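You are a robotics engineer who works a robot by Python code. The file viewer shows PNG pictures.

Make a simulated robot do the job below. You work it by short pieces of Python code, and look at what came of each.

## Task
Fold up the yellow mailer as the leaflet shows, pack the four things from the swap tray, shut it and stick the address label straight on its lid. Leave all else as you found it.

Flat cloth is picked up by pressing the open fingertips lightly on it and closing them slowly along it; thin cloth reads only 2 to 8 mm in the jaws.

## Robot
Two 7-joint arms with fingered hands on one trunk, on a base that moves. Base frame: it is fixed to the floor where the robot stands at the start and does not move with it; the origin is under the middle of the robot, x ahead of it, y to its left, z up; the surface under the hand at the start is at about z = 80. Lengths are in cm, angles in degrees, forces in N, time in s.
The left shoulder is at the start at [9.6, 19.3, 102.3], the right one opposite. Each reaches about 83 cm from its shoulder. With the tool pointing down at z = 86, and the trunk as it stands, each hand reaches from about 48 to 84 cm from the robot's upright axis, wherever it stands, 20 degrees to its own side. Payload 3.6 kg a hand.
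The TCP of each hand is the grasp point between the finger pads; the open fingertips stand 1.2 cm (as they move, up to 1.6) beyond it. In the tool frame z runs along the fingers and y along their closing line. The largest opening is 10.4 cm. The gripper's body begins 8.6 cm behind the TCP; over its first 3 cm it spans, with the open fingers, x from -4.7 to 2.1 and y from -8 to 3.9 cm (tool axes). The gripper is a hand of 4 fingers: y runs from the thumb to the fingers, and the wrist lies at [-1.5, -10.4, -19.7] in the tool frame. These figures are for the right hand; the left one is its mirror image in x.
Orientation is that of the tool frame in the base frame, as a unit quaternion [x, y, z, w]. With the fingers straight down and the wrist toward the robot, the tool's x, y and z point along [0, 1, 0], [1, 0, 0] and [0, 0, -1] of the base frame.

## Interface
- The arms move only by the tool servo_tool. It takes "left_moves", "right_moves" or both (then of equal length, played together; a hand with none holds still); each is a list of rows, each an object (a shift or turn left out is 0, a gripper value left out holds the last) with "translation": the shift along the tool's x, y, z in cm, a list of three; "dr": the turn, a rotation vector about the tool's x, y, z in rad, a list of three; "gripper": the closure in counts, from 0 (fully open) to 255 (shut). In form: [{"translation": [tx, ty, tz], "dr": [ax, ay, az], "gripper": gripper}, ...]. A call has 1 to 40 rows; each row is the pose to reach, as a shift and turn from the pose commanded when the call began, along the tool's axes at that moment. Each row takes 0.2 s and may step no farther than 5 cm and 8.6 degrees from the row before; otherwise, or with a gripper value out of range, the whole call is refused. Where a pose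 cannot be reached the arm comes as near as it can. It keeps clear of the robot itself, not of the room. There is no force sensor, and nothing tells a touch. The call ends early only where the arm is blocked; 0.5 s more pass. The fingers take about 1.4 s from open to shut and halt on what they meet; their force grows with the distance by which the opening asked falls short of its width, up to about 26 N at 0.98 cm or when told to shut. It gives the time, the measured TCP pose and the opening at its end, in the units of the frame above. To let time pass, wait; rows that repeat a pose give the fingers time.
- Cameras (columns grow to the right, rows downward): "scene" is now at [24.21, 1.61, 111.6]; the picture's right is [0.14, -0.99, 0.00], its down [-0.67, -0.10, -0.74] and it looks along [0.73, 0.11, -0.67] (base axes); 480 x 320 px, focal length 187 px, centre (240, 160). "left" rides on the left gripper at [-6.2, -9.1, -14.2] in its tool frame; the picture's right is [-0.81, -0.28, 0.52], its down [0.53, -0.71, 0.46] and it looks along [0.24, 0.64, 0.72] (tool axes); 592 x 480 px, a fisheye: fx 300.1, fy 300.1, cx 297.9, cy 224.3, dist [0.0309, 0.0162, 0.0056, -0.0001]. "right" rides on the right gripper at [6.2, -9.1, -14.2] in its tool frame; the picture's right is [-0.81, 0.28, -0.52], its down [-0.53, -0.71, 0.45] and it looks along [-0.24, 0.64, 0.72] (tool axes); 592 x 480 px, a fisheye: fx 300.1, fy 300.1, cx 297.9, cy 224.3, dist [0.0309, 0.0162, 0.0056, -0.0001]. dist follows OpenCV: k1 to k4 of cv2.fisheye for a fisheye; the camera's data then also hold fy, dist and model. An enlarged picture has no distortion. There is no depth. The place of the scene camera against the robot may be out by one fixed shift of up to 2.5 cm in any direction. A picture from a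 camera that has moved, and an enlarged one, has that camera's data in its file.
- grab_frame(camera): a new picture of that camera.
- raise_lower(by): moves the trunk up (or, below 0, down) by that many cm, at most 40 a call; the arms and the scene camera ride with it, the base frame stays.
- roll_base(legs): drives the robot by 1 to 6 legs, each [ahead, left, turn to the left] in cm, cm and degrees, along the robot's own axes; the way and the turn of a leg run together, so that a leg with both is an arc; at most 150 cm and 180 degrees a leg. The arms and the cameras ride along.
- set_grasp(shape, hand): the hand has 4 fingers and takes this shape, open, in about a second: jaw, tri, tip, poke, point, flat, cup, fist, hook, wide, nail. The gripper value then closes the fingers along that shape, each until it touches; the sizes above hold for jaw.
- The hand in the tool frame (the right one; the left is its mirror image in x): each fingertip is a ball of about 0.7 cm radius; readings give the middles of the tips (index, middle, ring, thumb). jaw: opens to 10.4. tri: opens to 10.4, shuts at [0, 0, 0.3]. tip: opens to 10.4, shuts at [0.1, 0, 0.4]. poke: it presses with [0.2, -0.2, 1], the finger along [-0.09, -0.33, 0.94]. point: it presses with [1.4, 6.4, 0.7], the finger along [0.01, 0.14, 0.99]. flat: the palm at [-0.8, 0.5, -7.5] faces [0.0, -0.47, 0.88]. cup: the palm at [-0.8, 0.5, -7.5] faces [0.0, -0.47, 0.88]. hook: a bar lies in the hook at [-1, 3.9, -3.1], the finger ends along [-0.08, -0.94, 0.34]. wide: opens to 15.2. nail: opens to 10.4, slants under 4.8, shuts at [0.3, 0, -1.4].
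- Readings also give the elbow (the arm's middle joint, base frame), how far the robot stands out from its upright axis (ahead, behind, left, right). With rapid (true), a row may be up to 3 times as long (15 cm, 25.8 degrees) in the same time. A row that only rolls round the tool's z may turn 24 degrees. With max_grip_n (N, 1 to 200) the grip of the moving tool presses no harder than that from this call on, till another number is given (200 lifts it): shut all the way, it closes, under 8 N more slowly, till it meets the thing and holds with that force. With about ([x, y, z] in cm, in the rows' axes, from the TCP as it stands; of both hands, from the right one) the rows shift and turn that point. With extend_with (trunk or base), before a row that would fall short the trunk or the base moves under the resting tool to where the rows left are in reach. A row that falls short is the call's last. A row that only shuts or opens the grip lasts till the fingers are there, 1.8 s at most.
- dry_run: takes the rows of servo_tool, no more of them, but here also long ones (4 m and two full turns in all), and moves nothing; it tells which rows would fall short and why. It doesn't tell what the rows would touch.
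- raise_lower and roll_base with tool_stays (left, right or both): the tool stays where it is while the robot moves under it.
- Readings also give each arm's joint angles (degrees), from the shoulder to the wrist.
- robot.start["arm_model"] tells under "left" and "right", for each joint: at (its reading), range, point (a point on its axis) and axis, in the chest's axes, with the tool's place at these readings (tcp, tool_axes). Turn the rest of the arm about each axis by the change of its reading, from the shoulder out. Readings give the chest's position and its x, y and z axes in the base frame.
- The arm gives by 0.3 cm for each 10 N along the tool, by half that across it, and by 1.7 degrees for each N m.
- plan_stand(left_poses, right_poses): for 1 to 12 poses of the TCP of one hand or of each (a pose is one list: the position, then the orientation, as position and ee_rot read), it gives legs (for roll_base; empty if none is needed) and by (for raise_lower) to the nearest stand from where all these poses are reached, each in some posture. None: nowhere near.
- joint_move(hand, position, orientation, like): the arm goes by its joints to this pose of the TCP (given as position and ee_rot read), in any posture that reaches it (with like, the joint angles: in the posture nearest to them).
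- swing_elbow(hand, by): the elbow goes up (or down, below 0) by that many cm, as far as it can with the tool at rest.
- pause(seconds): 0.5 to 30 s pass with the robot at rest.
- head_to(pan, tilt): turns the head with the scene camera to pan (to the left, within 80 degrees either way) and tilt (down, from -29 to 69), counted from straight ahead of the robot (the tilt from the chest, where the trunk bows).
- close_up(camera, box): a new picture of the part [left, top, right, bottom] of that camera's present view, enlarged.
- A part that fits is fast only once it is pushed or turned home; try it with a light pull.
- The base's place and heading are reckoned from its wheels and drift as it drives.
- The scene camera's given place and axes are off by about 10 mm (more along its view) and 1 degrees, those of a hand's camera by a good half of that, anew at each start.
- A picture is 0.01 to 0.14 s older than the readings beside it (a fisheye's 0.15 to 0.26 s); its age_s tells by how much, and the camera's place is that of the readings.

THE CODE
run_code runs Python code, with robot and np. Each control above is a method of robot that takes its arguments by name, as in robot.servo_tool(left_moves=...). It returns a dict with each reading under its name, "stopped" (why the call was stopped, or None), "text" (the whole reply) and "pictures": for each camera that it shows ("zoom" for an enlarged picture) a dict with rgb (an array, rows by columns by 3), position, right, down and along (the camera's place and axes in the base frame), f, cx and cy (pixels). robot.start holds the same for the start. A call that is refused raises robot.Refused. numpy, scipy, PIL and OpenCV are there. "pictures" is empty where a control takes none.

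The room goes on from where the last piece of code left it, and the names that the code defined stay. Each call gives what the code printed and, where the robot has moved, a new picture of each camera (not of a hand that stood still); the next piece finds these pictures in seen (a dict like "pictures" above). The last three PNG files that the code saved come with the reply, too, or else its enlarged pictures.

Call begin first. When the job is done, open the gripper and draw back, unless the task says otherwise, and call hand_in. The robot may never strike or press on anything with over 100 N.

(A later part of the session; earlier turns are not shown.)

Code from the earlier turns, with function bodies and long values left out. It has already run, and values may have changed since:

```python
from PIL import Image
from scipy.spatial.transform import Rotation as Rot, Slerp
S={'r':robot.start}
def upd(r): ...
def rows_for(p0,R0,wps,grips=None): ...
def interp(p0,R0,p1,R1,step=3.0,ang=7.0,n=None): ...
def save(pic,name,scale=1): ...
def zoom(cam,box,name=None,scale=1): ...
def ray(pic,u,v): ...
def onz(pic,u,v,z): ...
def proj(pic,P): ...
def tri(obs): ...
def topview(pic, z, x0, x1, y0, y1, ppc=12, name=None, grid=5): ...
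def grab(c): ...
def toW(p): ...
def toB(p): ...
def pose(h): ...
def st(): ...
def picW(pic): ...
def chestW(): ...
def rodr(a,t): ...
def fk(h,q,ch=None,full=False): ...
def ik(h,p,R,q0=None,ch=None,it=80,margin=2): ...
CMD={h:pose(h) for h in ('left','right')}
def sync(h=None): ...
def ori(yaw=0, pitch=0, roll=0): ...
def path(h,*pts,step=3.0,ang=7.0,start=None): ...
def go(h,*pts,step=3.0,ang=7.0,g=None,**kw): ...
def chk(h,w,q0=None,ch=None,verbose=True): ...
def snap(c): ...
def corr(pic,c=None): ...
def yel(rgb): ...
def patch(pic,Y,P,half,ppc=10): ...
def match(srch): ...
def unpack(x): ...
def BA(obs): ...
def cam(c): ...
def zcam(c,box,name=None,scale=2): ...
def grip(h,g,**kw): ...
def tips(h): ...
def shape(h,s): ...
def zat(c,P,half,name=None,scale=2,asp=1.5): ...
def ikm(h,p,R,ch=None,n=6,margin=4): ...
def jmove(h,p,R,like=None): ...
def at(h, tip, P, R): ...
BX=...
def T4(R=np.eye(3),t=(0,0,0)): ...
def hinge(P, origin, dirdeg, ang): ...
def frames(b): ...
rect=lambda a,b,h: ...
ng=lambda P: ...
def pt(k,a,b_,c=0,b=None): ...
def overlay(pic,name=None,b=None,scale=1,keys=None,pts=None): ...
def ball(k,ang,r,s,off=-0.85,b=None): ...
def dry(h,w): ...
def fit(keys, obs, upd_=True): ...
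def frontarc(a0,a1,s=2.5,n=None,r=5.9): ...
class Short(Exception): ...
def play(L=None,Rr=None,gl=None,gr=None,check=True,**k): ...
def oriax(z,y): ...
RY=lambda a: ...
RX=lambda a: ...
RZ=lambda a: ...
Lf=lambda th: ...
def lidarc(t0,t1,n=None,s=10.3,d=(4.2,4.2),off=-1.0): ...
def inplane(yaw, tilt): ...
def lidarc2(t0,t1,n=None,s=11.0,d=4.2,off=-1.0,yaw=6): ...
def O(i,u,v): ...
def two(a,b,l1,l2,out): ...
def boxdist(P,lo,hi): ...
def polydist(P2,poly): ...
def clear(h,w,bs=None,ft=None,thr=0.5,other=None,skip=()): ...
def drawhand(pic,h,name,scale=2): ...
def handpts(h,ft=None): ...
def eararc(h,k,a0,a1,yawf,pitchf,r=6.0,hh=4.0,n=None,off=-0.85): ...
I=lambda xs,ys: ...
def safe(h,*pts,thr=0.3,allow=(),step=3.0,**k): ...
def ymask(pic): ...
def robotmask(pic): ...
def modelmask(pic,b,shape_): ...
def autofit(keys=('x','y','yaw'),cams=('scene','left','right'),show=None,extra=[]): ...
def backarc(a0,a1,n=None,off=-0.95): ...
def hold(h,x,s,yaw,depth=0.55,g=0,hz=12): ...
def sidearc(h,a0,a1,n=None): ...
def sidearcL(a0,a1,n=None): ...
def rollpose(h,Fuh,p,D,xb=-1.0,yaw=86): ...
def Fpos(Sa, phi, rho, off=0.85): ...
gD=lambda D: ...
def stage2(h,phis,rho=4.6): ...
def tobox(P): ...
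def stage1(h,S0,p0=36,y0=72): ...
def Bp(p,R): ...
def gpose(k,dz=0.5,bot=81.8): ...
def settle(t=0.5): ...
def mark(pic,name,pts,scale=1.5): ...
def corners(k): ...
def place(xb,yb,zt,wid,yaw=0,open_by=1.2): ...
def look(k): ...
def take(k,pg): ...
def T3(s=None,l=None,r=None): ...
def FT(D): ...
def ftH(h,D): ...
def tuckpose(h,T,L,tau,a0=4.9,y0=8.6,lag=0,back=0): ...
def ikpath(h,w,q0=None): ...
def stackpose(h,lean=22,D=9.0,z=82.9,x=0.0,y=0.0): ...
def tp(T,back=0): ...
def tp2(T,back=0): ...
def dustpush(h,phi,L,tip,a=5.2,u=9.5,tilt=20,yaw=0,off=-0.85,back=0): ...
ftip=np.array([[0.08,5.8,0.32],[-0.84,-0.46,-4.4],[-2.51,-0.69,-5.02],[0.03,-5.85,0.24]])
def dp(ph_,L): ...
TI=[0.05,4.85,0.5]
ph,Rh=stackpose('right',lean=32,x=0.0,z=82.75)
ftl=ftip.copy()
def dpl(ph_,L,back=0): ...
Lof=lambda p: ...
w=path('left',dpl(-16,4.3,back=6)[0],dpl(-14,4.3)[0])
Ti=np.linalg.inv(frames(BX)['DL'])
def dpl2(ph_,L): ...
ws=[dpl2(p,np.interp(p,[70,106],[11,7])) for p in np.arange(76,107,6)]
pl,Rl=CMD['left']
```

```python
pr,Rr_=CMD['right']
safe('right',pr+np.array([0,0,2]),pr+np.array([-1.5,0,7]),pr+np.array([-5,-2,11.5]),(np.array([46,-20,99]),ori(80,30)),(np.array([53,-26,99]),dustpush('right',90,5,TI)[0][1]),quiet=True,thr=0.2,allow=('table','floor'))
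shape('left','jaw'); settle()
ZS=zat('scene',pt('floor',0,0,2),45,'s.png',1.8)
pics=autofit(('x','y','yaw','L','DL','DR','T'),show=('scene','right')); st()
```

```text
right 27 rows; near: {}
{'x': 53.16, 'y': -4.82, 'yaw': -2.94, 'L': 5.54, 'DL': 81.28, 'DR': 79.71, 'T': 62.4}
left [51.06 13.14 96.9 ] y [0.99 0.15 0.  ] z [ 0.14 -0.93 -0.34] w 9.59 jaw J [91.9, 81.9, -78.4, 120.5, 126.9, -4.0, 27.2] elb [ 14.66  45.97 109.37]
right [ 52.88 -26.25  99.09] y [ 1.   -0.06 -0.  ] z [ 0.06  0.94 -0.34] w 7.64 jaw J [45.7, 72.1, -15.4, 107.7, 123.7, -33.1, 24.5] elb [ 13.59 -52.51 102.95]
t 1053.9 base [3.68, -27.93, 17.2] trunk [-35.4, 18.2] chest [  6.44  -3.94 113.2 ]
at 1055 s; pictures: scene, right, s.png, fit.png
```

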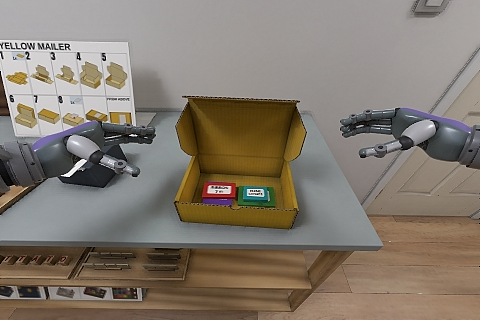

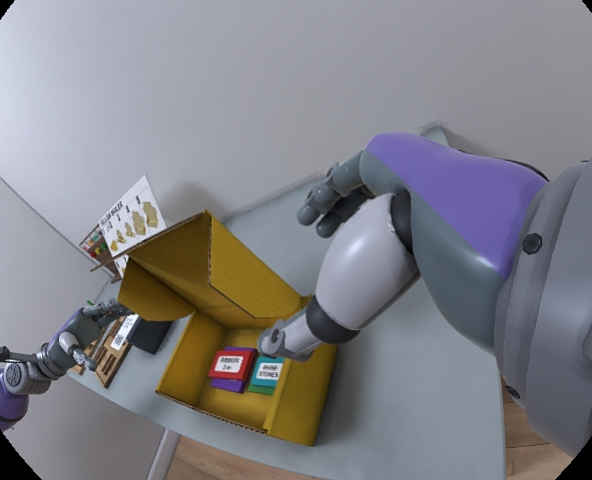

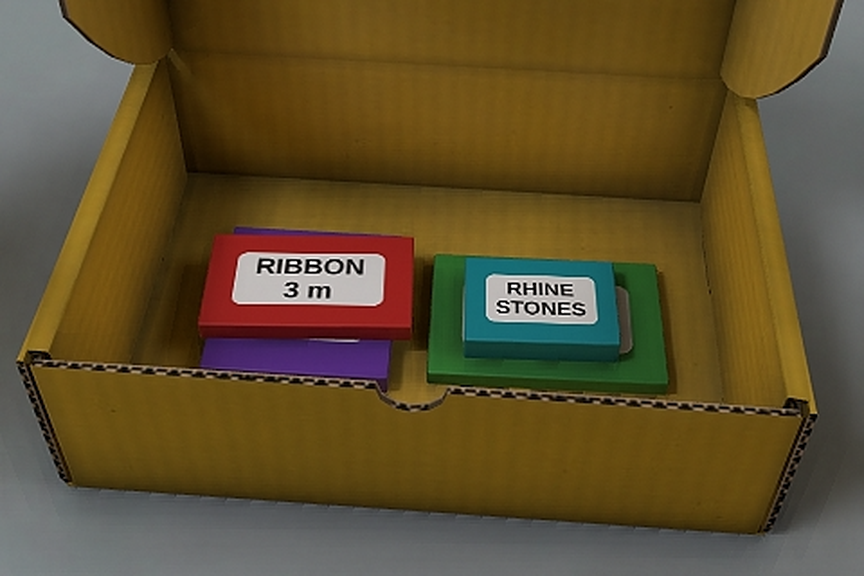

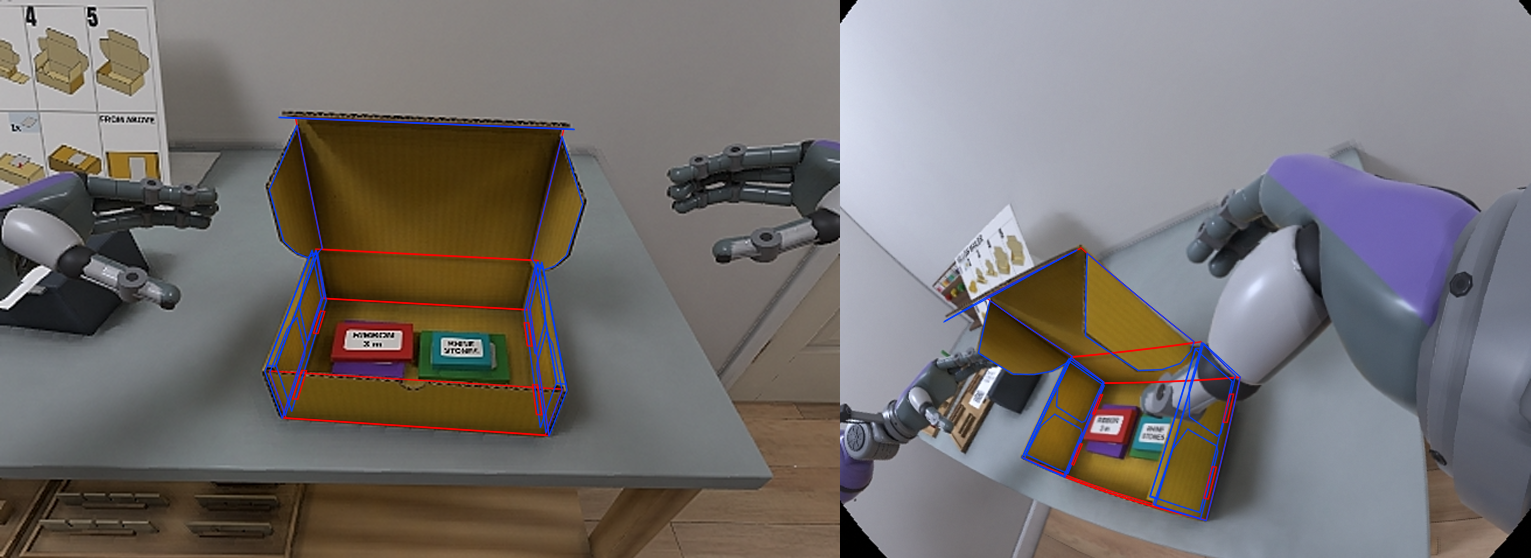

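```python
def corner(h,L,phi=99,gap=0.0,out=0.0,tau=30,u=10.3,nt=4.3,dy=2.0):
    sg=1 if h=='left' else -1
    b=dict(BX); b.update(L=L,DL=phi,DR=phi); M=frames(b)['L']
    yt=11.08+0.83-nt*np.tan(np.radians(phi-90))+out
    Tm=np.array([u,sg*yt,nt]); Fp=np.array([u,sg*(yt-dy),-0.83-gap])
    y=Fp-Tm; D=np.linalg.norm(y); y/=D
    d0=np.array([0,y[2]*sg,-y[1]*sg]); t=np.radians(tau); z=np.cos(t)*d0+np.sin(t)*np.array([-1,0,0])
    R=oriax(M[:3,:3]@z,M[:3,:3]@y); C=(M@np.r_[(Tm+Fp)/2,1])[:3]
    return at(h,[0,0,0.33],C,R),b,D
for t0,t1 in ((30,30),(35,45),(45,45),(45,60)):
  for h in ('left','right'):
    Ls=np.linspace(5.5,61,12); ws=[corner(h,L,tau=np.interp(L,[5,61],[t0,t1])) for L in Ls]
    w=[x[0] for x in ws]; bs=[x[1] for x in ws]
    o=ikpath(h,w,S['r'][h+'_joint angles']); print(h,t0,t1,'D',round(ws[0][2],2),'err',max(round(x[1],1) for x in o),np.round(o[0][0]),np.round(o[6][0]),np.round(o[-1][0]))
    clear(h,w,bs,ft=ftH(h,ws[0][2]),thr=1.0)
```

```text
left 30 30 D 5.51 err 0.0 [ 99.  48. -66.  79. 131. -51.   3.] [ 76.  57. -51. 100. 135. -32. -30.] [ 50.  50. -29. 103. 142. -35. -71.]
left 12 rows; near: {'L/index': (-0.1, 11), 'L/middle': (0.2, 11), 'L/ring': (0.7, 11), 'DL/middle': (0.9, 11), 'DL/ring': (0.7, 11), 'DL/thumb': (-0.0, 11), 'eFL/thumb': (1.0, 11), 'SL/thumb': (0.5, 11), 'PL/thumb': (0.5, 11), 'IL/thumb': (0.6, 11)}
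right 30 30 D 5.51 err 0.0 [ 80.  47. -37.  88. 109. -57.  17.] [ 55.  52. -24. 107. 110. -37. -12.] [ 36.  39.  -8. 109. 118. -39. -54.]
right 12 rows; near: {'L/index': (-0.1, 11), 'L/middle': (0.2, 11), 'L/ring': (0.7, 11), 'DR/middle': (0.9, 11), 'DR/ring': (0.7, 11), 'DR/thumb': (-0.0, 11), 'eFR/thumb': (1.0, 11), 'SR/thumb': (0.5, 11), 'PR/thumb': (0.5, 11), 'IR/thumb': (0.6, 11)}
left 35 45 D 5.51 err 0.0 [103.  49. -70.  81. 127. -49.   6.] [ 86.  63. -63. 108. 120. -20. -17.] [ 45.  54. -29. 115. 127. -15. -65.]
left 12 rows; near: {'L/index': (-0.1, 11), 'L/middle': (0.2, 0), 'L/ring': (0.7, 0), 'DL/middle': (0.8, 11), 'DL/ring': (0.7, 0), 'DL/thumb': (-0.0, 11), 'eFL/thumb': (1.0, 11), 'SL/thumb': (0.6, 11), 'PL/thumb': (0.6, 11), 'IL/thumb': (0.6, 11)}
right 35 45 D 5.51 err 0.0 [ 82.  48. -39.  90. 104. -57.  20.] [ 60.  60. -33. 115.  92. -28.   5.] [ 33.  52. -18. 121. 104. -12. -45.]
right 12 rows; near: {'L/index': (-0.1, 11), 'L/middle': (0.2, 0), 'L/ring': (0.7, 0), 'DR/middle': (0.8, 11), 'DR/ring': (0.7, 0), 'DR/thumb': (-0.0, 11), 'eFR/thumb': (1.0, 11), 'SR/thumb': (0.6, 11), 'PR/thumb': (0.6, 11), 'IR/thumb': (0.6, 11)}
left 45 45 D 5.51 err 0.0 [111.  50. -78.  86. 119. -47.  11.] [ 96.  65. -75. 112. 109. -14.  -6.] [ 44.  53. -27. 115. 124. -16. -62.]
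left 12 rows; near: {'L/index': (-0.1, 11), 'L/middle': (0.3, 11), 'L/ring': (0.9, 11), 'DL/middle': (0.8, 11), 'DL/ring': (0.9, 11), 'DL/thumb': (-0.0, 11), 'eFL/thumb': (1.0, 11), 'SL/thumb': (0.6, 11), 'PL/thumb': (0.6, 11), 'IL/thumb': (0.6, 11)}
right 45 45 D 5.51 err 0.0 [ 87.  49. -43.  94.  95. -59.  25.] [ 64.  62. -38. 118.  80. -25.  16.] [ 50.  66. -44. 121.  64.   7.   3.]
right 12 rows; near: {'L/index': (-0.1, 11), 'L/middle': (0.3, 11), 'L/ring': (0.9, 11), 'DR/middle': (0.8, 11), 'DR/ring': (0.9, 11), 'DR/thumb': (-0.0, 11), 'eFR/thumb': (1.0, 11), 'SR/thumb': (0.6, 11), 'PR/thumb': (0.6, 11), 'IR/thumb': (0.6, 11)}
left 45 60 D 5.51 err 0.0 [111.  50. -78.  86. 119. -47.  11.] [103.  66. -82. 118.  64. -14.  37.] [ 43.  56. -34. 125.  -5.  -9.  56.]
left 12 rows; near: {'L/index': (-0.2, 1), 'L/middle': (0.3, 2), 'L/ring': (0.9, 2), 'DL/middle': (0.7, 4), 'DL/ring': (0.9, 2), 'DL/thumb': (-0.0, 11), 'eFL/thumb': (0.8, 11), 'SL/thumb': (0.4, 11), 'PL/thumb': (0.4, 11), 'IL/thumb': (0.6, 11)}
right 45 60 D 5.51 err 0.0 [ 87.  49. -43.  94.  95. -59.  25.] [ 66.  63. -39. 124.  57. -30.  35.] [ 30.  50. -20. 130.   6. -15.  38.]
right 12 rows; near: {'L/index': (-0.2, 1), 'L/middle': (0.3, 2), 'L/ring': (0.9, 2), 'DR/middle': (0.7, 4), 'DR/ring': (0.9, 2), 'DR/thumb': (-0.0, 11), 'eFR/thumb': (0.8, 11), 'SR/thumb': (0.4, 11), 'PR/thumb': (0.4, 11), 'IR/thumb': (0.6, 11)}
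at 1055 s; pictures: none, as the robot has not moved
```

```python
L0=5.5
def both(wl,wr,gl=None,gr=None,**k):
    return play(L=wl,Rr=wr,gl=gl,gr=gr,**k)
W_={}
for h in ('left','right'):
    (p,R),b,D=corner(h,L0,gap=0.9,out=6.5); (p2,R2),_,_=corner(h,L0,gap=0.9,out=2.0)
    W_[h]=path(h,(p,R),(p2,R2),step=2.0); clear(h,W_[h],ft=ftH(h,D),thr=0.8)
n=max(len(v) for v in W_.values())
for h in W_: W_[h]=[W_[h][0]]*(n-len(W_[h]))+W_[h]
both(W_['left'],W_['right'],gD(D),gD(D),quiet=True,max_grip_n=20); settle()
pics=autofit(('x','y','yaw','L'),show=('scene','left','right'))
Li=np.linalg.inv(frames(BX)['L'])
def inlid():
    Li=np.linalg.inv(frames(BX)['L'])
    for h in ('left','right'): print(h,np.round([(Li@np.r_[t,1])[:3] for t in tips(h)[[0,1,3]]],2).tolist(), np.round(pose(h)[0]-CMD[h][0],2))
inlid(); Image.open('fit.png').resize((1600,int(558*1600/Image.open('fit.png').size[0]))).save('fit.png')
```

```text
left 8 rows; near: {'DL/thumb': (0.6, 7)}
right 7 rows; near: {'DR/thumb': (0.5, 6)}
{'x': 53.14, 'y': -4.78, 'yaw': -3.05, 'L': 5.26}
left [[11.0, 10.89, -1.67], [9.51, 11.73, -1.98], [10.41, 13.33, 4.21]] [0.15 0.03 0.14]
right [[10.93, -11.33, -1.47], [9.41, -12.01, -1.83], [10.36, -13.6, 4.45]] [-0.05 -0.3   0.1 ]
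at 1060 s; pictures: scene, right, left, fit.png
```

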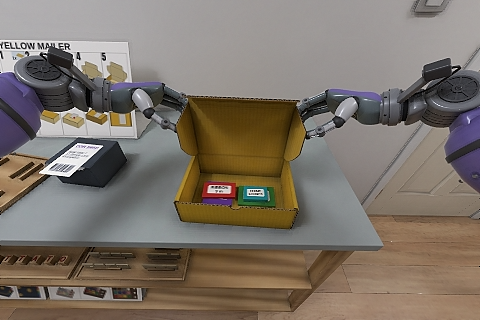

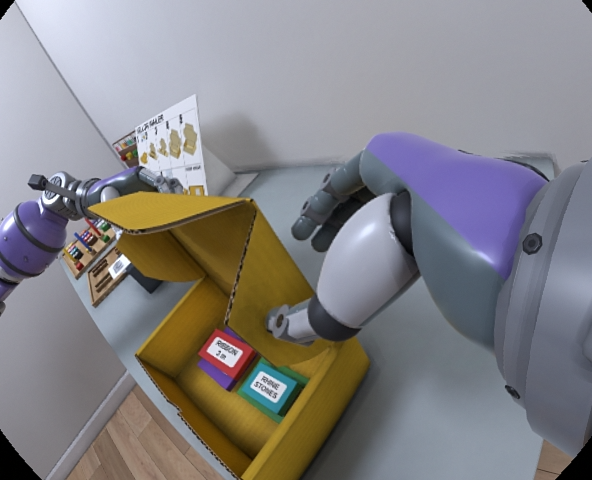

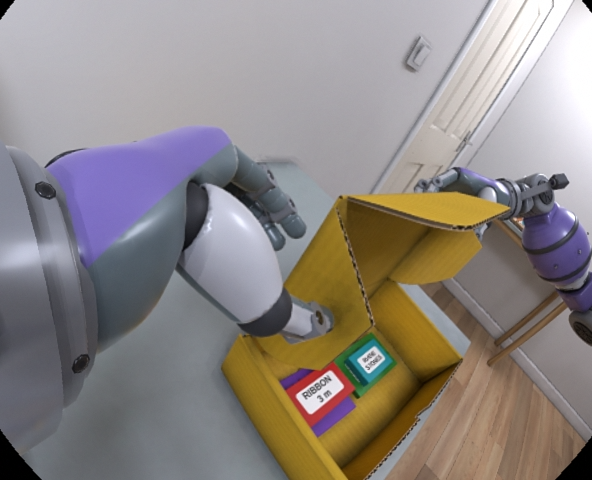

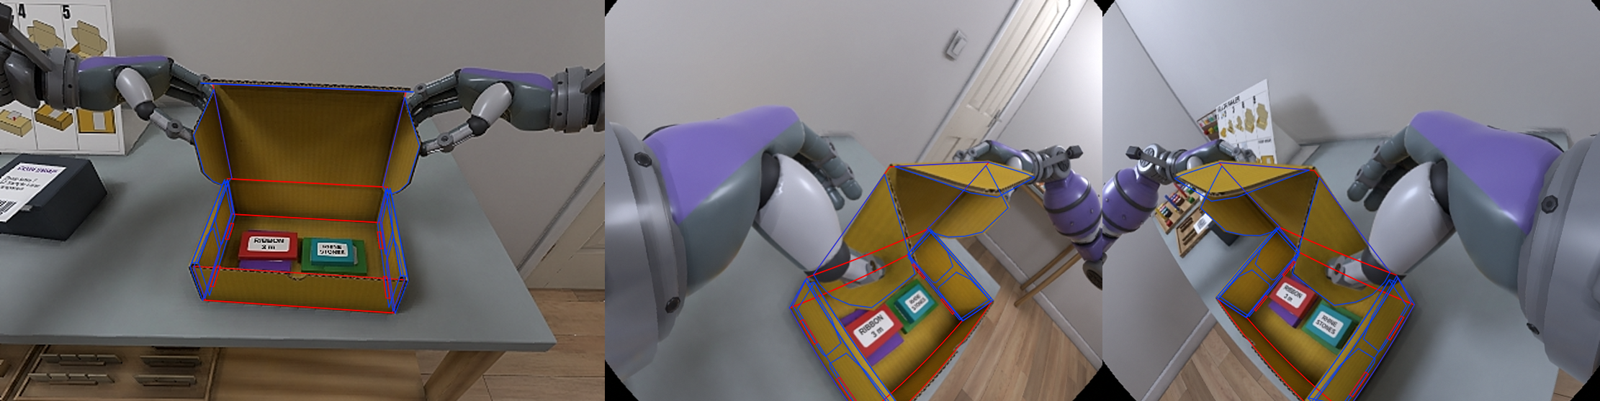

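```python
OFFS={'left':0.0,'right':-0.25}
def cpath(seq):
    o={}
    for h in ('left','right'):
        ws=[corner(h,**{**k,'out':k.get('out',0)+OFFS[h]}) for k in seq]; o[h]=[x[0] for x in ws]; o['g']=[gD(x[2]) for x in ws]
    return both(o['left'],o['right'],o['g'],o['g'],quiet=True)
cpath([dict(L=L0,gap=0.9,out=o) for o in (1.5,1.0,0.5,0.0)]+[dict(L=L0,gap=g) for g in (0.5,0.1,0.0,0.0)])
cpath([dict(L=L) for L in (8,11,14,17,20,22)]); settle()
BX.update(L=22,DL=99,DR=99)
pics=autofit(('x','y','yaw','L','DL','DR'),show=('scene','left')); inlid()
```

```text
right at [ 58.15 -15.62  97.99] err [-0.12 -0.31  0.26] 0.2 deg w 4.31
{'x': 52.39, 'y': -4.68, 'yaw': -3.12, 'L': 16.51, 'DL': 102.05, 'DR': 99.26}
left [[10.67, 8.76, -0.22], [9.34, 9.64, -0.76], [9.84, 11.12, 4.64]] [-0.09 -0.06  0.09]
right [[10.56, -8.78, -0.31], [9.11, -9.64, -0.74], [9.63, -11.22, 4.65]] [-0.06 -0.1  -0.07]
at 1066 s; pictures: scene, right, left, fit.png
```

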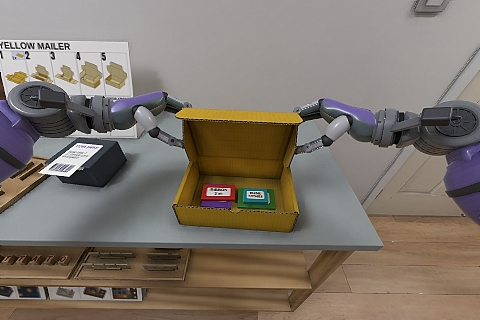

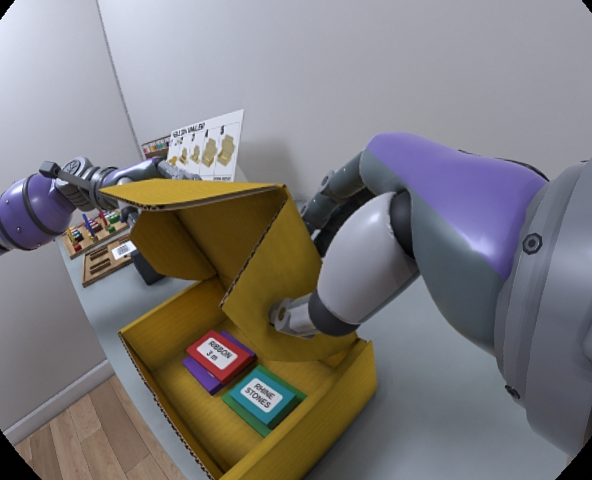

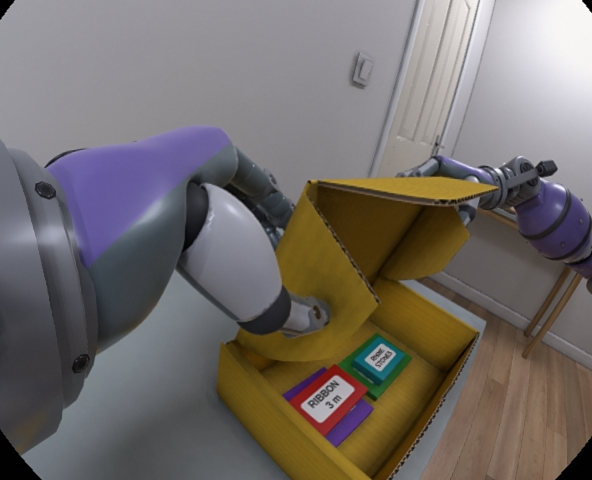

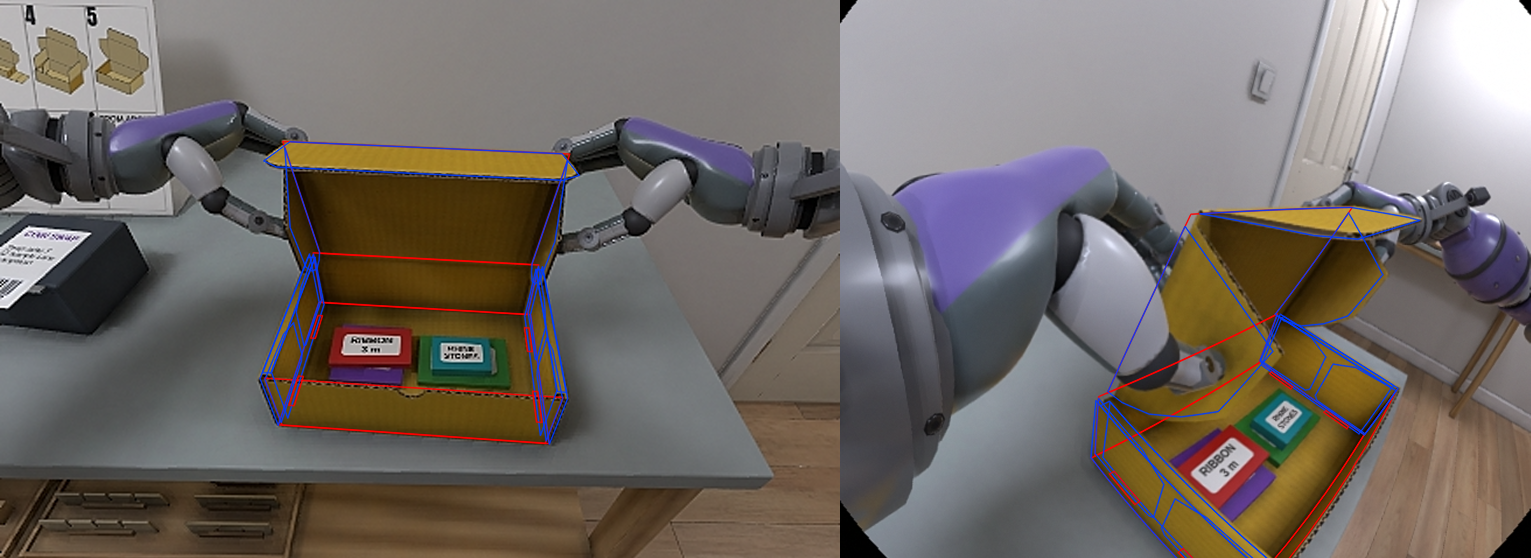

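```python
REF=dict(BX); REF.update(x=53.0)
def cpath(seq):
    keep=dict(BX); BX.update(x=REF['x'],y=REF['y'],yaw=REF['yaw']); o={}
    for h in ('left','right'):
        ws=[corner(h,**{**k,'out':k.get('out',0)+OFFS[h]}) for k in seq]; o[h]=[x[0] for x in ws]; o['g']=[gD(x[2]) for x in ws]
    BX.update(keep)
    return both(o['left'],o['right'],o['g'],o['g'],quiet=True)
OFFS['right']=-0.15
cpath([dict(L=L) for L in np.arange(25,44,3)]); settle()
BX.update(L=39)
pics=autofit(('x','y','yaw','L','pitch'),show=('scene','left')); inlid()
zat('left',pt('floor',5,11.3,7.3),50,'l.png',1.1); zat('right',pt('floor',5,-11.3,7.3),50,'r.png',1.1)
```

```text
{'x': 51.11, 'y': -4.52, 'yaw': -3.67, 'L': 33.05, 'pitch': -0.5}
left [[9.87, 8.91, -0.48], [8.54, 9.72, -1.06], [8.57, 11.2, 4.32]] [-0.03 -0.02  0.17]
right [[9.87, -8.95, -0.49], [8.44, -9.8, -1.01], [8.6, -11.41, 4.39]] [-0.24 -0.19  0.15]
at 1068 s; pictures: scene, right, left, fit.png, l.png, r.png
```

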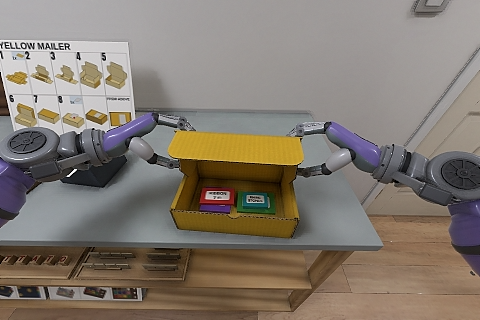

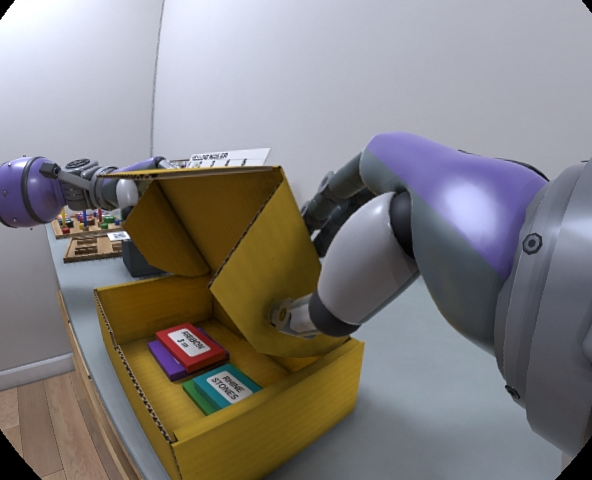

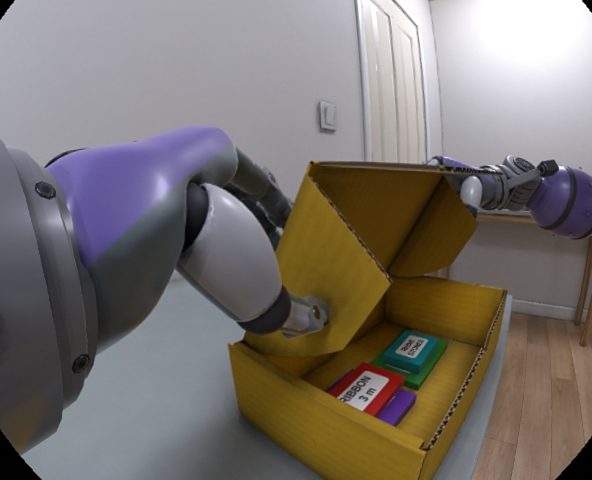

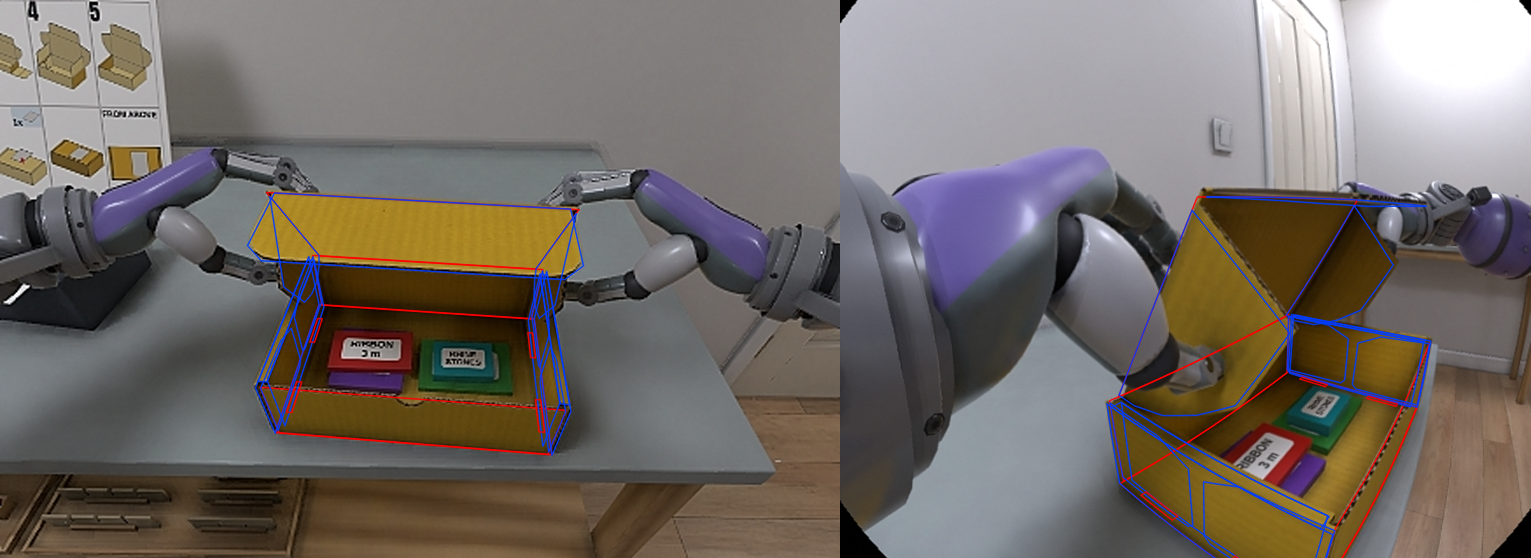

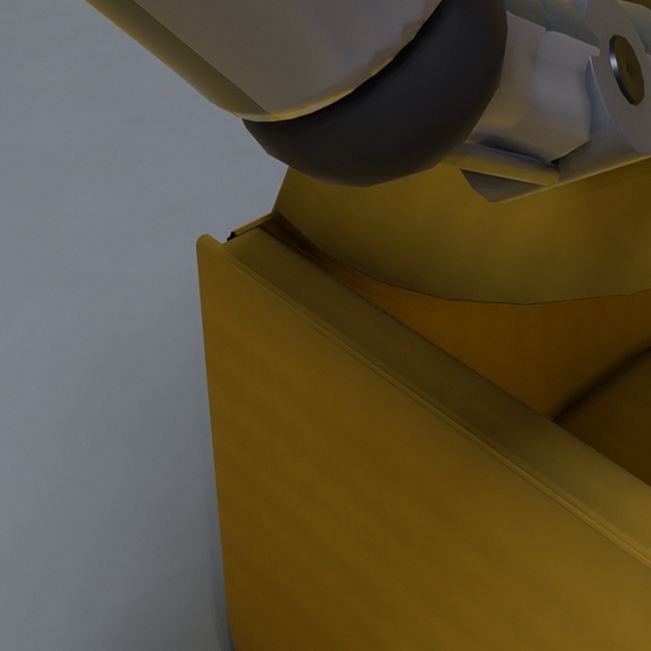

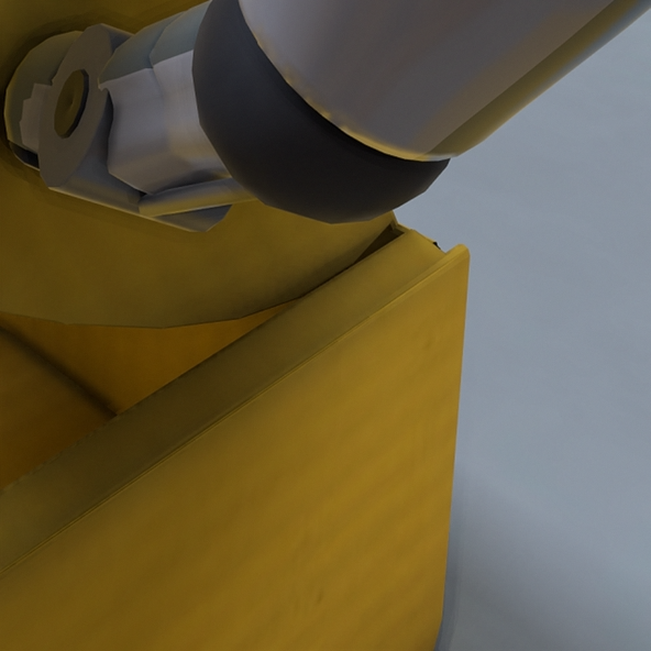

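```python
cpath([dict(L=L) for L in np.arange(46,59,3)]); settle()
BX.update(L=50,pitch=0)
pics=autofit(('x','y','yaw','L'),show=('scene','left')); inlid(); print([np.round(tips(h)[3],2) for h in ('left','right')])
zat('left',pt('floor',3,11.3,7.3),70,'l.png',1.1); zat('right',pt('floor',3,-11.3,7.3),70,'r.png',1.1)
```

```text
{'x': 50.93, 'y': -4.53, 'yaw': -3.74, 'L': 50.66}
left [[9.51, 8.66, -0.53], [8.16, 9.47, -1.07], [8.41, 10.92, 4.37]] [-0.08 -0.26  0.12]
right [[9.38, -8.97, -0.69], [7.94, -9.82, -1.18], [8.25, -11.44, 4.21]] [-0.09 -0.22  0.13]
[array([50.39,  6.45, 89.66]), array([ 49.17, -15.88,  89.67])]
at 1070 s; pictures: scene, right, left, fit.png, l.png, r.png
```

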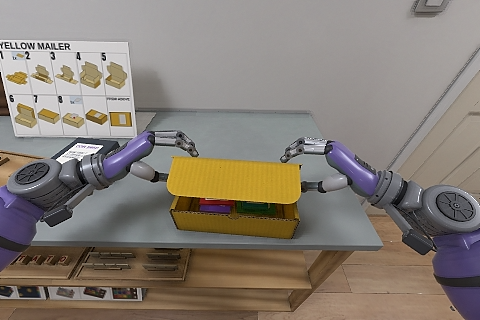

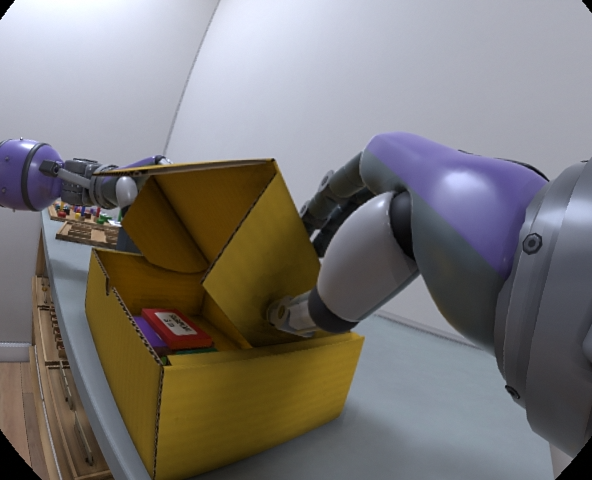

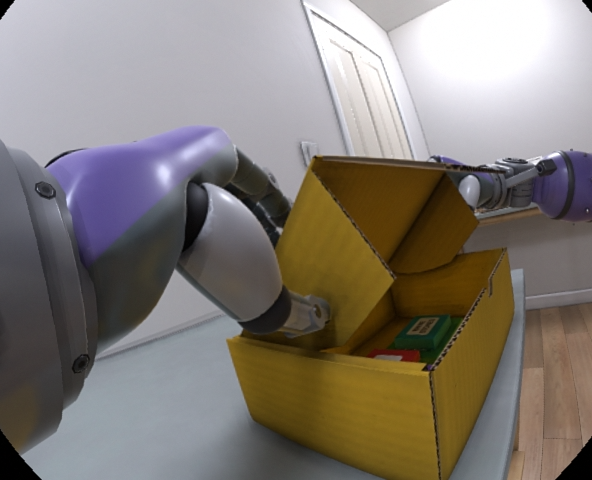

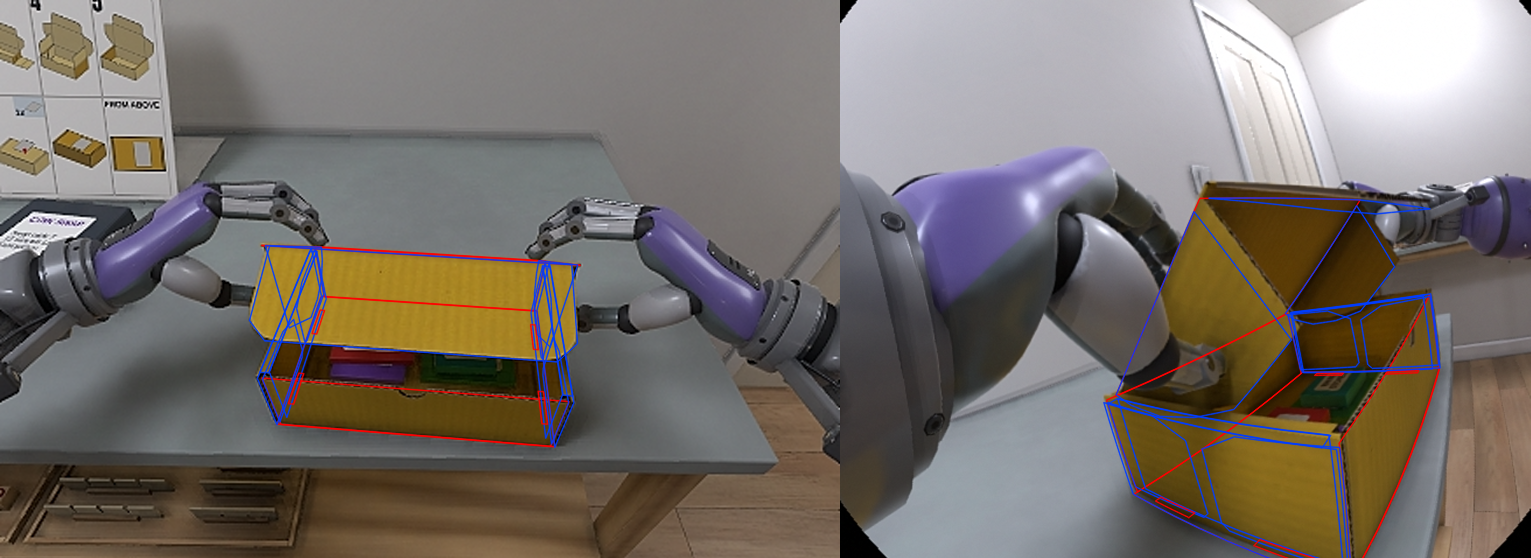

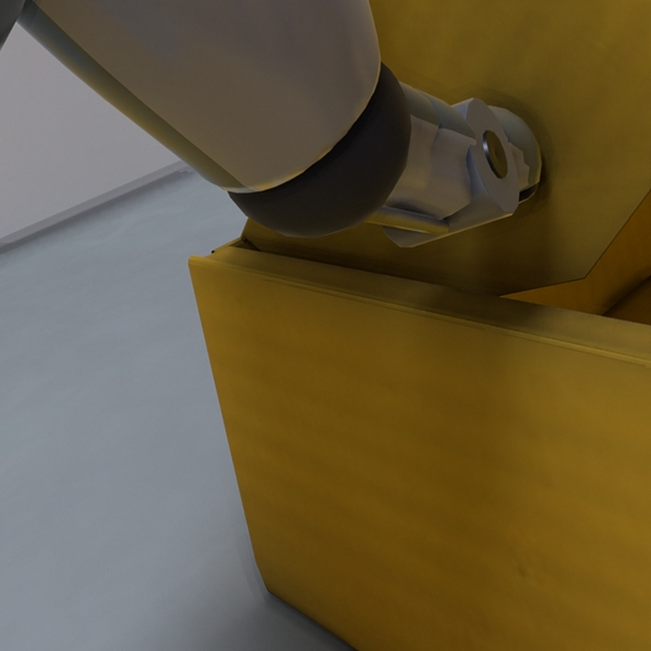

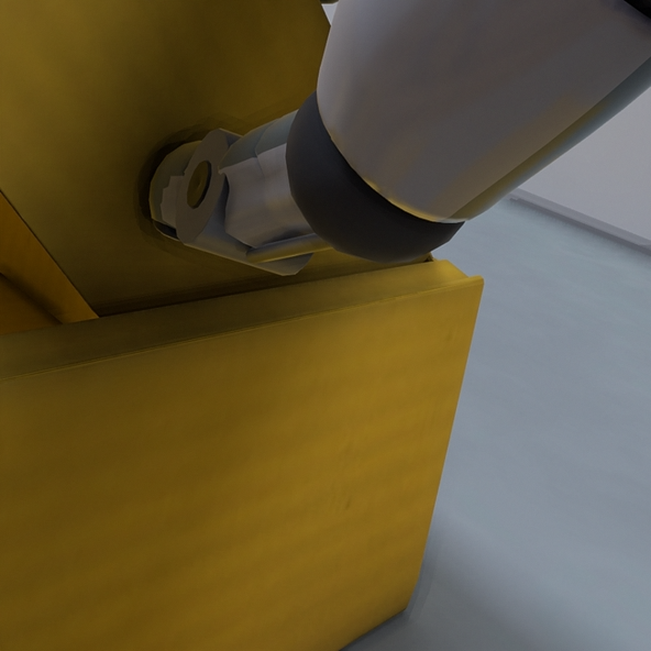

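```python
REF=dict(BX); OFFS.update(left=0.15,right=-0.2)
seq=[dict(L=51+1*t,u=8.9,nt=4.3-1.0*t,out=1.2*t,dy=2.0+0.9*t,tau=30-8*t) for t in (0.25,0.5,0.75,1.0)]+[dict(L=L,u=8.9,nt=3.3,out=1.2,dy=2.9,tau=22) for L in (55,58,61)]
for h in ('left','right'):
    ws=[corner(h,**k) for k in seq]; clear(h,[x[0] for x in ws],[x[1] for x in ws],ft=ftH(h,ws[-1][2]),thr=0.6)
cpath(seq); settle()
BX.update(L=59,DL=90,DR=90)
pics=autofit(('x','y','yaw','L','T'),show=('scene','left')); inlid(); st()
```

```text
left 7 rows; near: {'L/index': (-0.3, 0), 'L/middle': (0.1, 0), 'L/ring': (0.6, 0), 'DL/ring': (0.6, 0), 'DL/thumb': (0.2, 0)}
right 7 rows; near: {'L/index': (-0.3, 0), 'L/middle': (0.1, 0), 'L/ring': (0.6, 0), 'DR/ring': (0.6, 0), 'DR/thumb': (0.2, 0)}
Traceback (most recent call last):
  File "code179", line 3, in both
    return play(L=wl,Rr=wr,gl=gl,gr=gr,**k)
  File "code36", line 12, in play
    return _play2(L,Rr,gl,gr,**k)
  File "code34", line 4, in play
    ok=_play(*a,**k); t=S['r']['text']
  File "code13", line 14, in play
    r=upd(robot.servo_tool(**a,**kw))
          ~~~~~~~~~~~~~~~~^^^^^^^^^^
Refused: row 1 steps farther than a row can; nothing moved
at 1070 s; pictures: scene
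```

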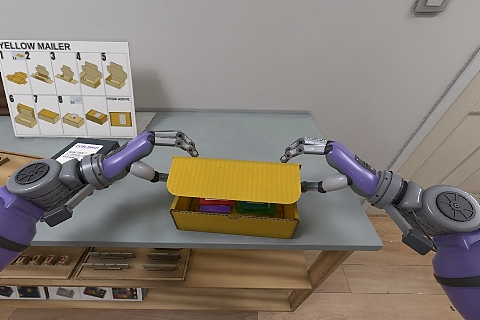

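```python
def cmove(seq,step=0.8,ang=4):
    o={}; D0={h:None for h in ('left','right')}
    for h in ('left','right'):
        ws=[corner(h,**{**k,'out':k.get('out',0)+OFFS[h]}) for k in seq]
        w=[];g=[];p0,R0=CMD[h]; f=np.array(S['r'][h+'_fingertips']); Dp=f[0,1]-f[3,1]
        for (pq,b,D) in ws:
            n=5
            for t in np.linspace(0,1,n+1)[1:]:
                w.append((p0+(pq[0]-p0)*t, Rot.from_rotvec((pq[1]*R0.inv()).as_rotvec()*t)*R0)); g.append(gD(Dp+(D-Dp)*t))
            p0,R0=pq; Dp=D
        o[h]=w; o['g'+h]=g
    return both(o['left'],o['right'],o['gleft'],o['gright'],quiet=True)
cmove([dict(L=53,u=8.9,nt=3.3,out=1.2,dy=2.9,tau=22),dict(L=61,u=8.9,nt=3.3,out=1.2,dy=2.9,tau=22)]); settle()
BX.update(L=59,DL=90,DR=90)
pics=autofit(('x','y','yaw','L','T'),show=('scene','left')); inlid(); st()
```

```text
{'x': 50.24, 'y': -4.57, 'yaw': -3.35, 'L': 56.81, 'T': 59.97}
left [[8.95, 9.69, -0.53], [7.42, 10.26, -0.98], [8.12, 12.85, 3.37]] [-0.04  0.03  0.14]
right [[9.11, -9.33, -0.54], [7.6, -9.98, -1.01], [8.31, -12.6, 3.47]] [-0.02 -0.17  0.27]
left [51.32  7.03 91.27] y [ 0.38 -0.6   0.71] z [ 0.   -0.76 -0.65] w 3.43 jaw J [63.4, 49.5, -34.7, 92.8, 136.0, -53.9, -62.2] elb [21.42 38.15 95.13]
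right [ 49.86 -15.84  91.4 ] y [0.46 0.54 0.7 ] z [ 0.1   0.76 -0.65] w 3.43 jaw J [46.4, 44.0, -12.9, 103.4, 118.7, -53.3, -49.2] elb [ 17.03 -44.23  90.66]
t 1073.1 base [3.68, -27.93, 17.2] trunk [-35.4, 18.2] chest [  6.46  -3.86 113.1 ]
at 1073 s; pictures: scene, right, left, fit.png
```

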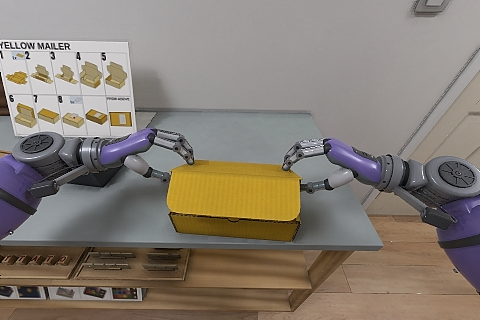

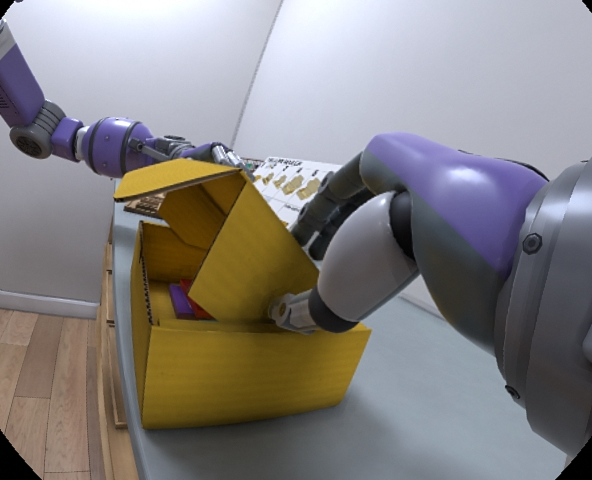

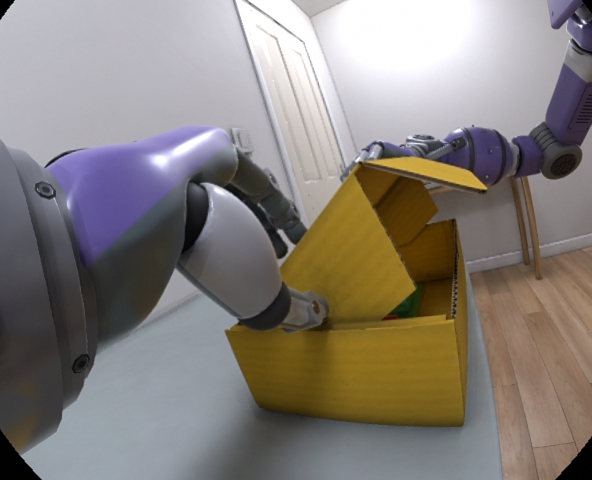

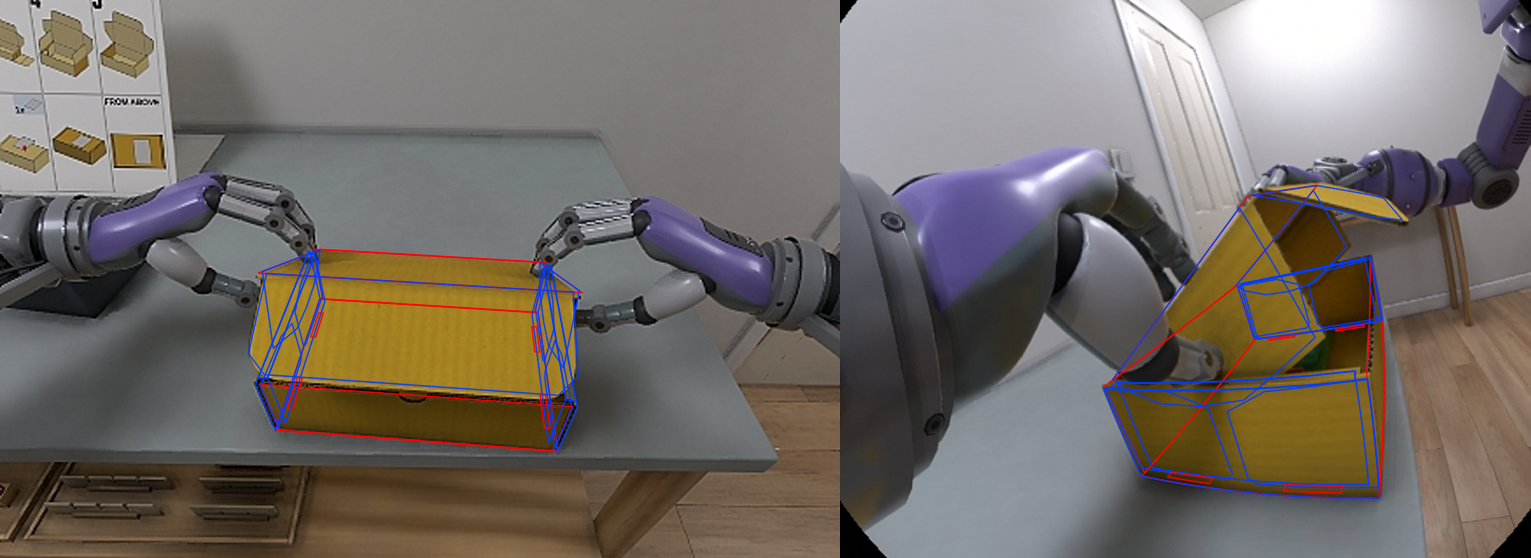

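```python
Mn=frames(BX)['L'][:3,2]
wl=[(CMD['left'][0]-Mn*d+np.array([0,0.15*d,0]),CMD['left'][1]) for d in (0.4,0.8,1.2,1.6)]; wr=[(CMD['right'][0]-Mn*d-np.array([0,0.15*d,0]),CMD['right'][1]) for d in (0.4,0.8,1.2,1.6)]
both(wl,wr,quiet=True); settle(1.5)
BX.update(L=52)
pics=autofit(('x','y','yaw','L','T'),show=('scene','left')); inlid()
```

```text
{'x': 50.28, 'y': -4.59, 'yaw': -3.58, 'L': 49.09, 'T': 62.5}
left [[9.24, 9.85, -0.91], [7.78, 10.41, -1.55], [7.91, 13.02, 2.84]] [-0.01 -0.08  0.21]
right [[9.32, -9.59, -0.49], [7.85, -10.22, -1.19], [7.96, -12.85, 3.34]] [-0.28 -0.18 -0.02]
at 1076 s; pictures: scene, right, left, fit.png
```

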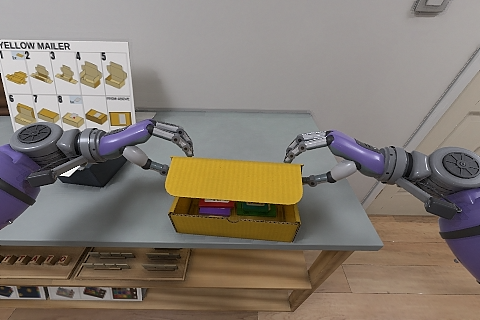

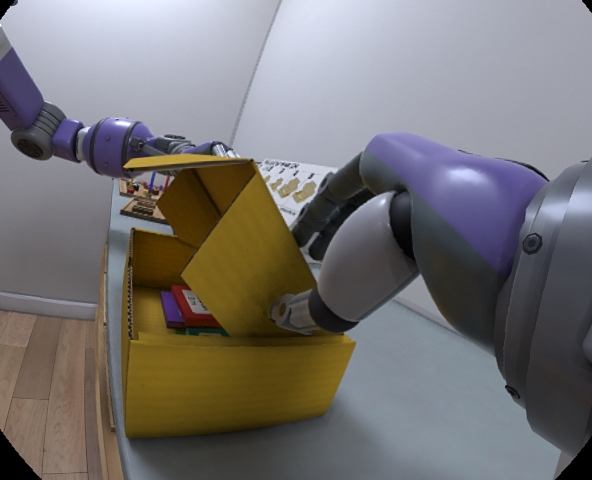

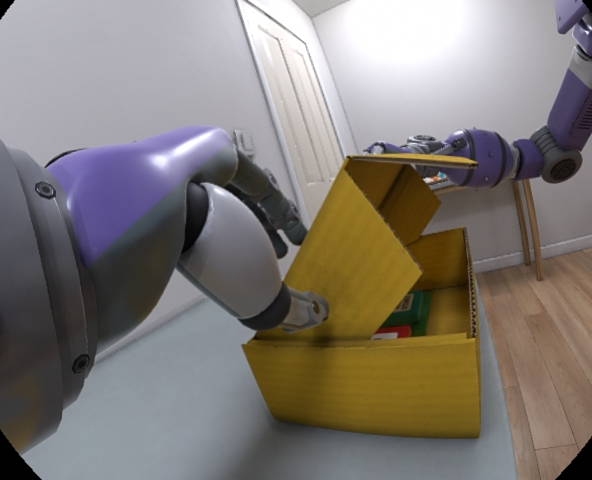

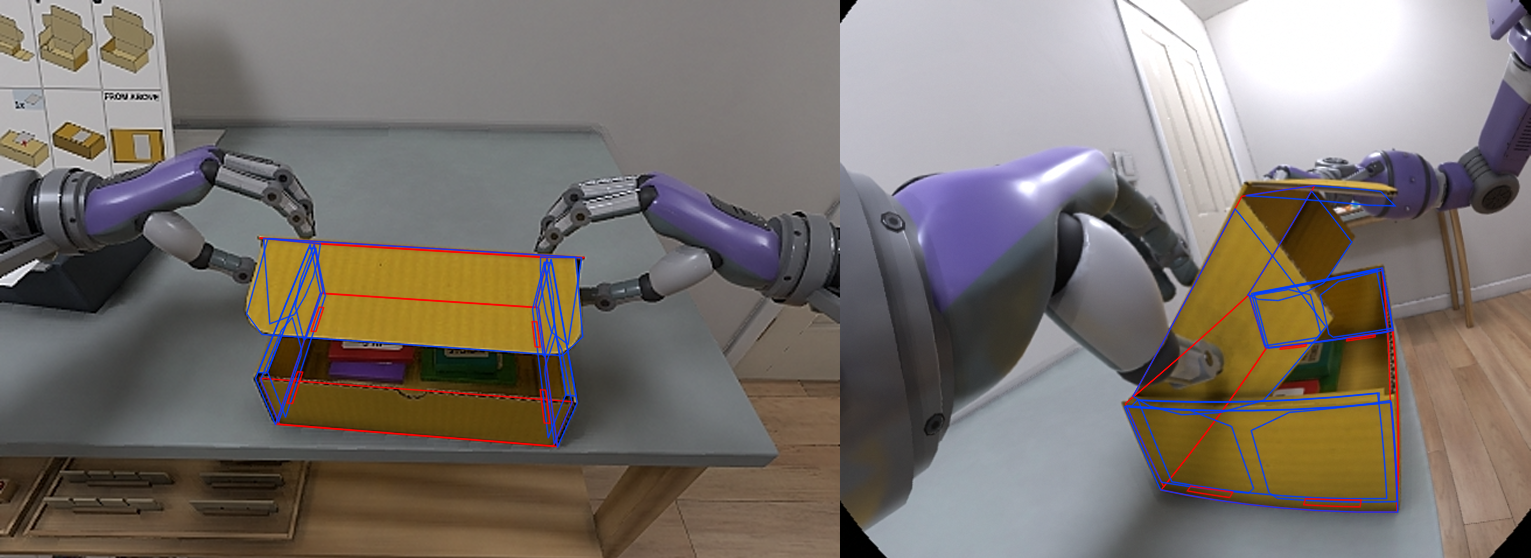

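```python
Mn=frames(BX)['L'][:3,2]
wl=[(CMD['left'][0]-Mn*d+np.array([0,0.1*d,0]),CMD['left'][1]) for d in (0.4,0.8,1.2,1.6,2.0)]; wr=[(CMD['right'][0]-Mn*d-np.array([0,0.1*d,0]),CMD['right'][1]) for d in (0.4,0.8,1.2,1.6,2.0)]
both(wl,wr,quiet=True); settle(2.0)
BX.update(L=42)
pics=autofit(('x','y','yaw','L','T'),show=('scene','right')); inlid()
```

```text
{'x': 50.34, 'y': -4.58, 'yaw': -3.8, 'L': 43.45, 'T': 63.32}
left [[9.53, 10.01, -1.77], [8.14, 10.58, -2.56], [7.84, 13.17, 1.84]] [-0.08 -0.11  0.1 ]
right [[9.51, -9.76, -1.67], [8.11, -10.38, -2.51], [7.76, -13.03, 2.0]] [-0.17 -0.15  0.04]
at 1079 s; pictures: scene, right, left, fit.png
```

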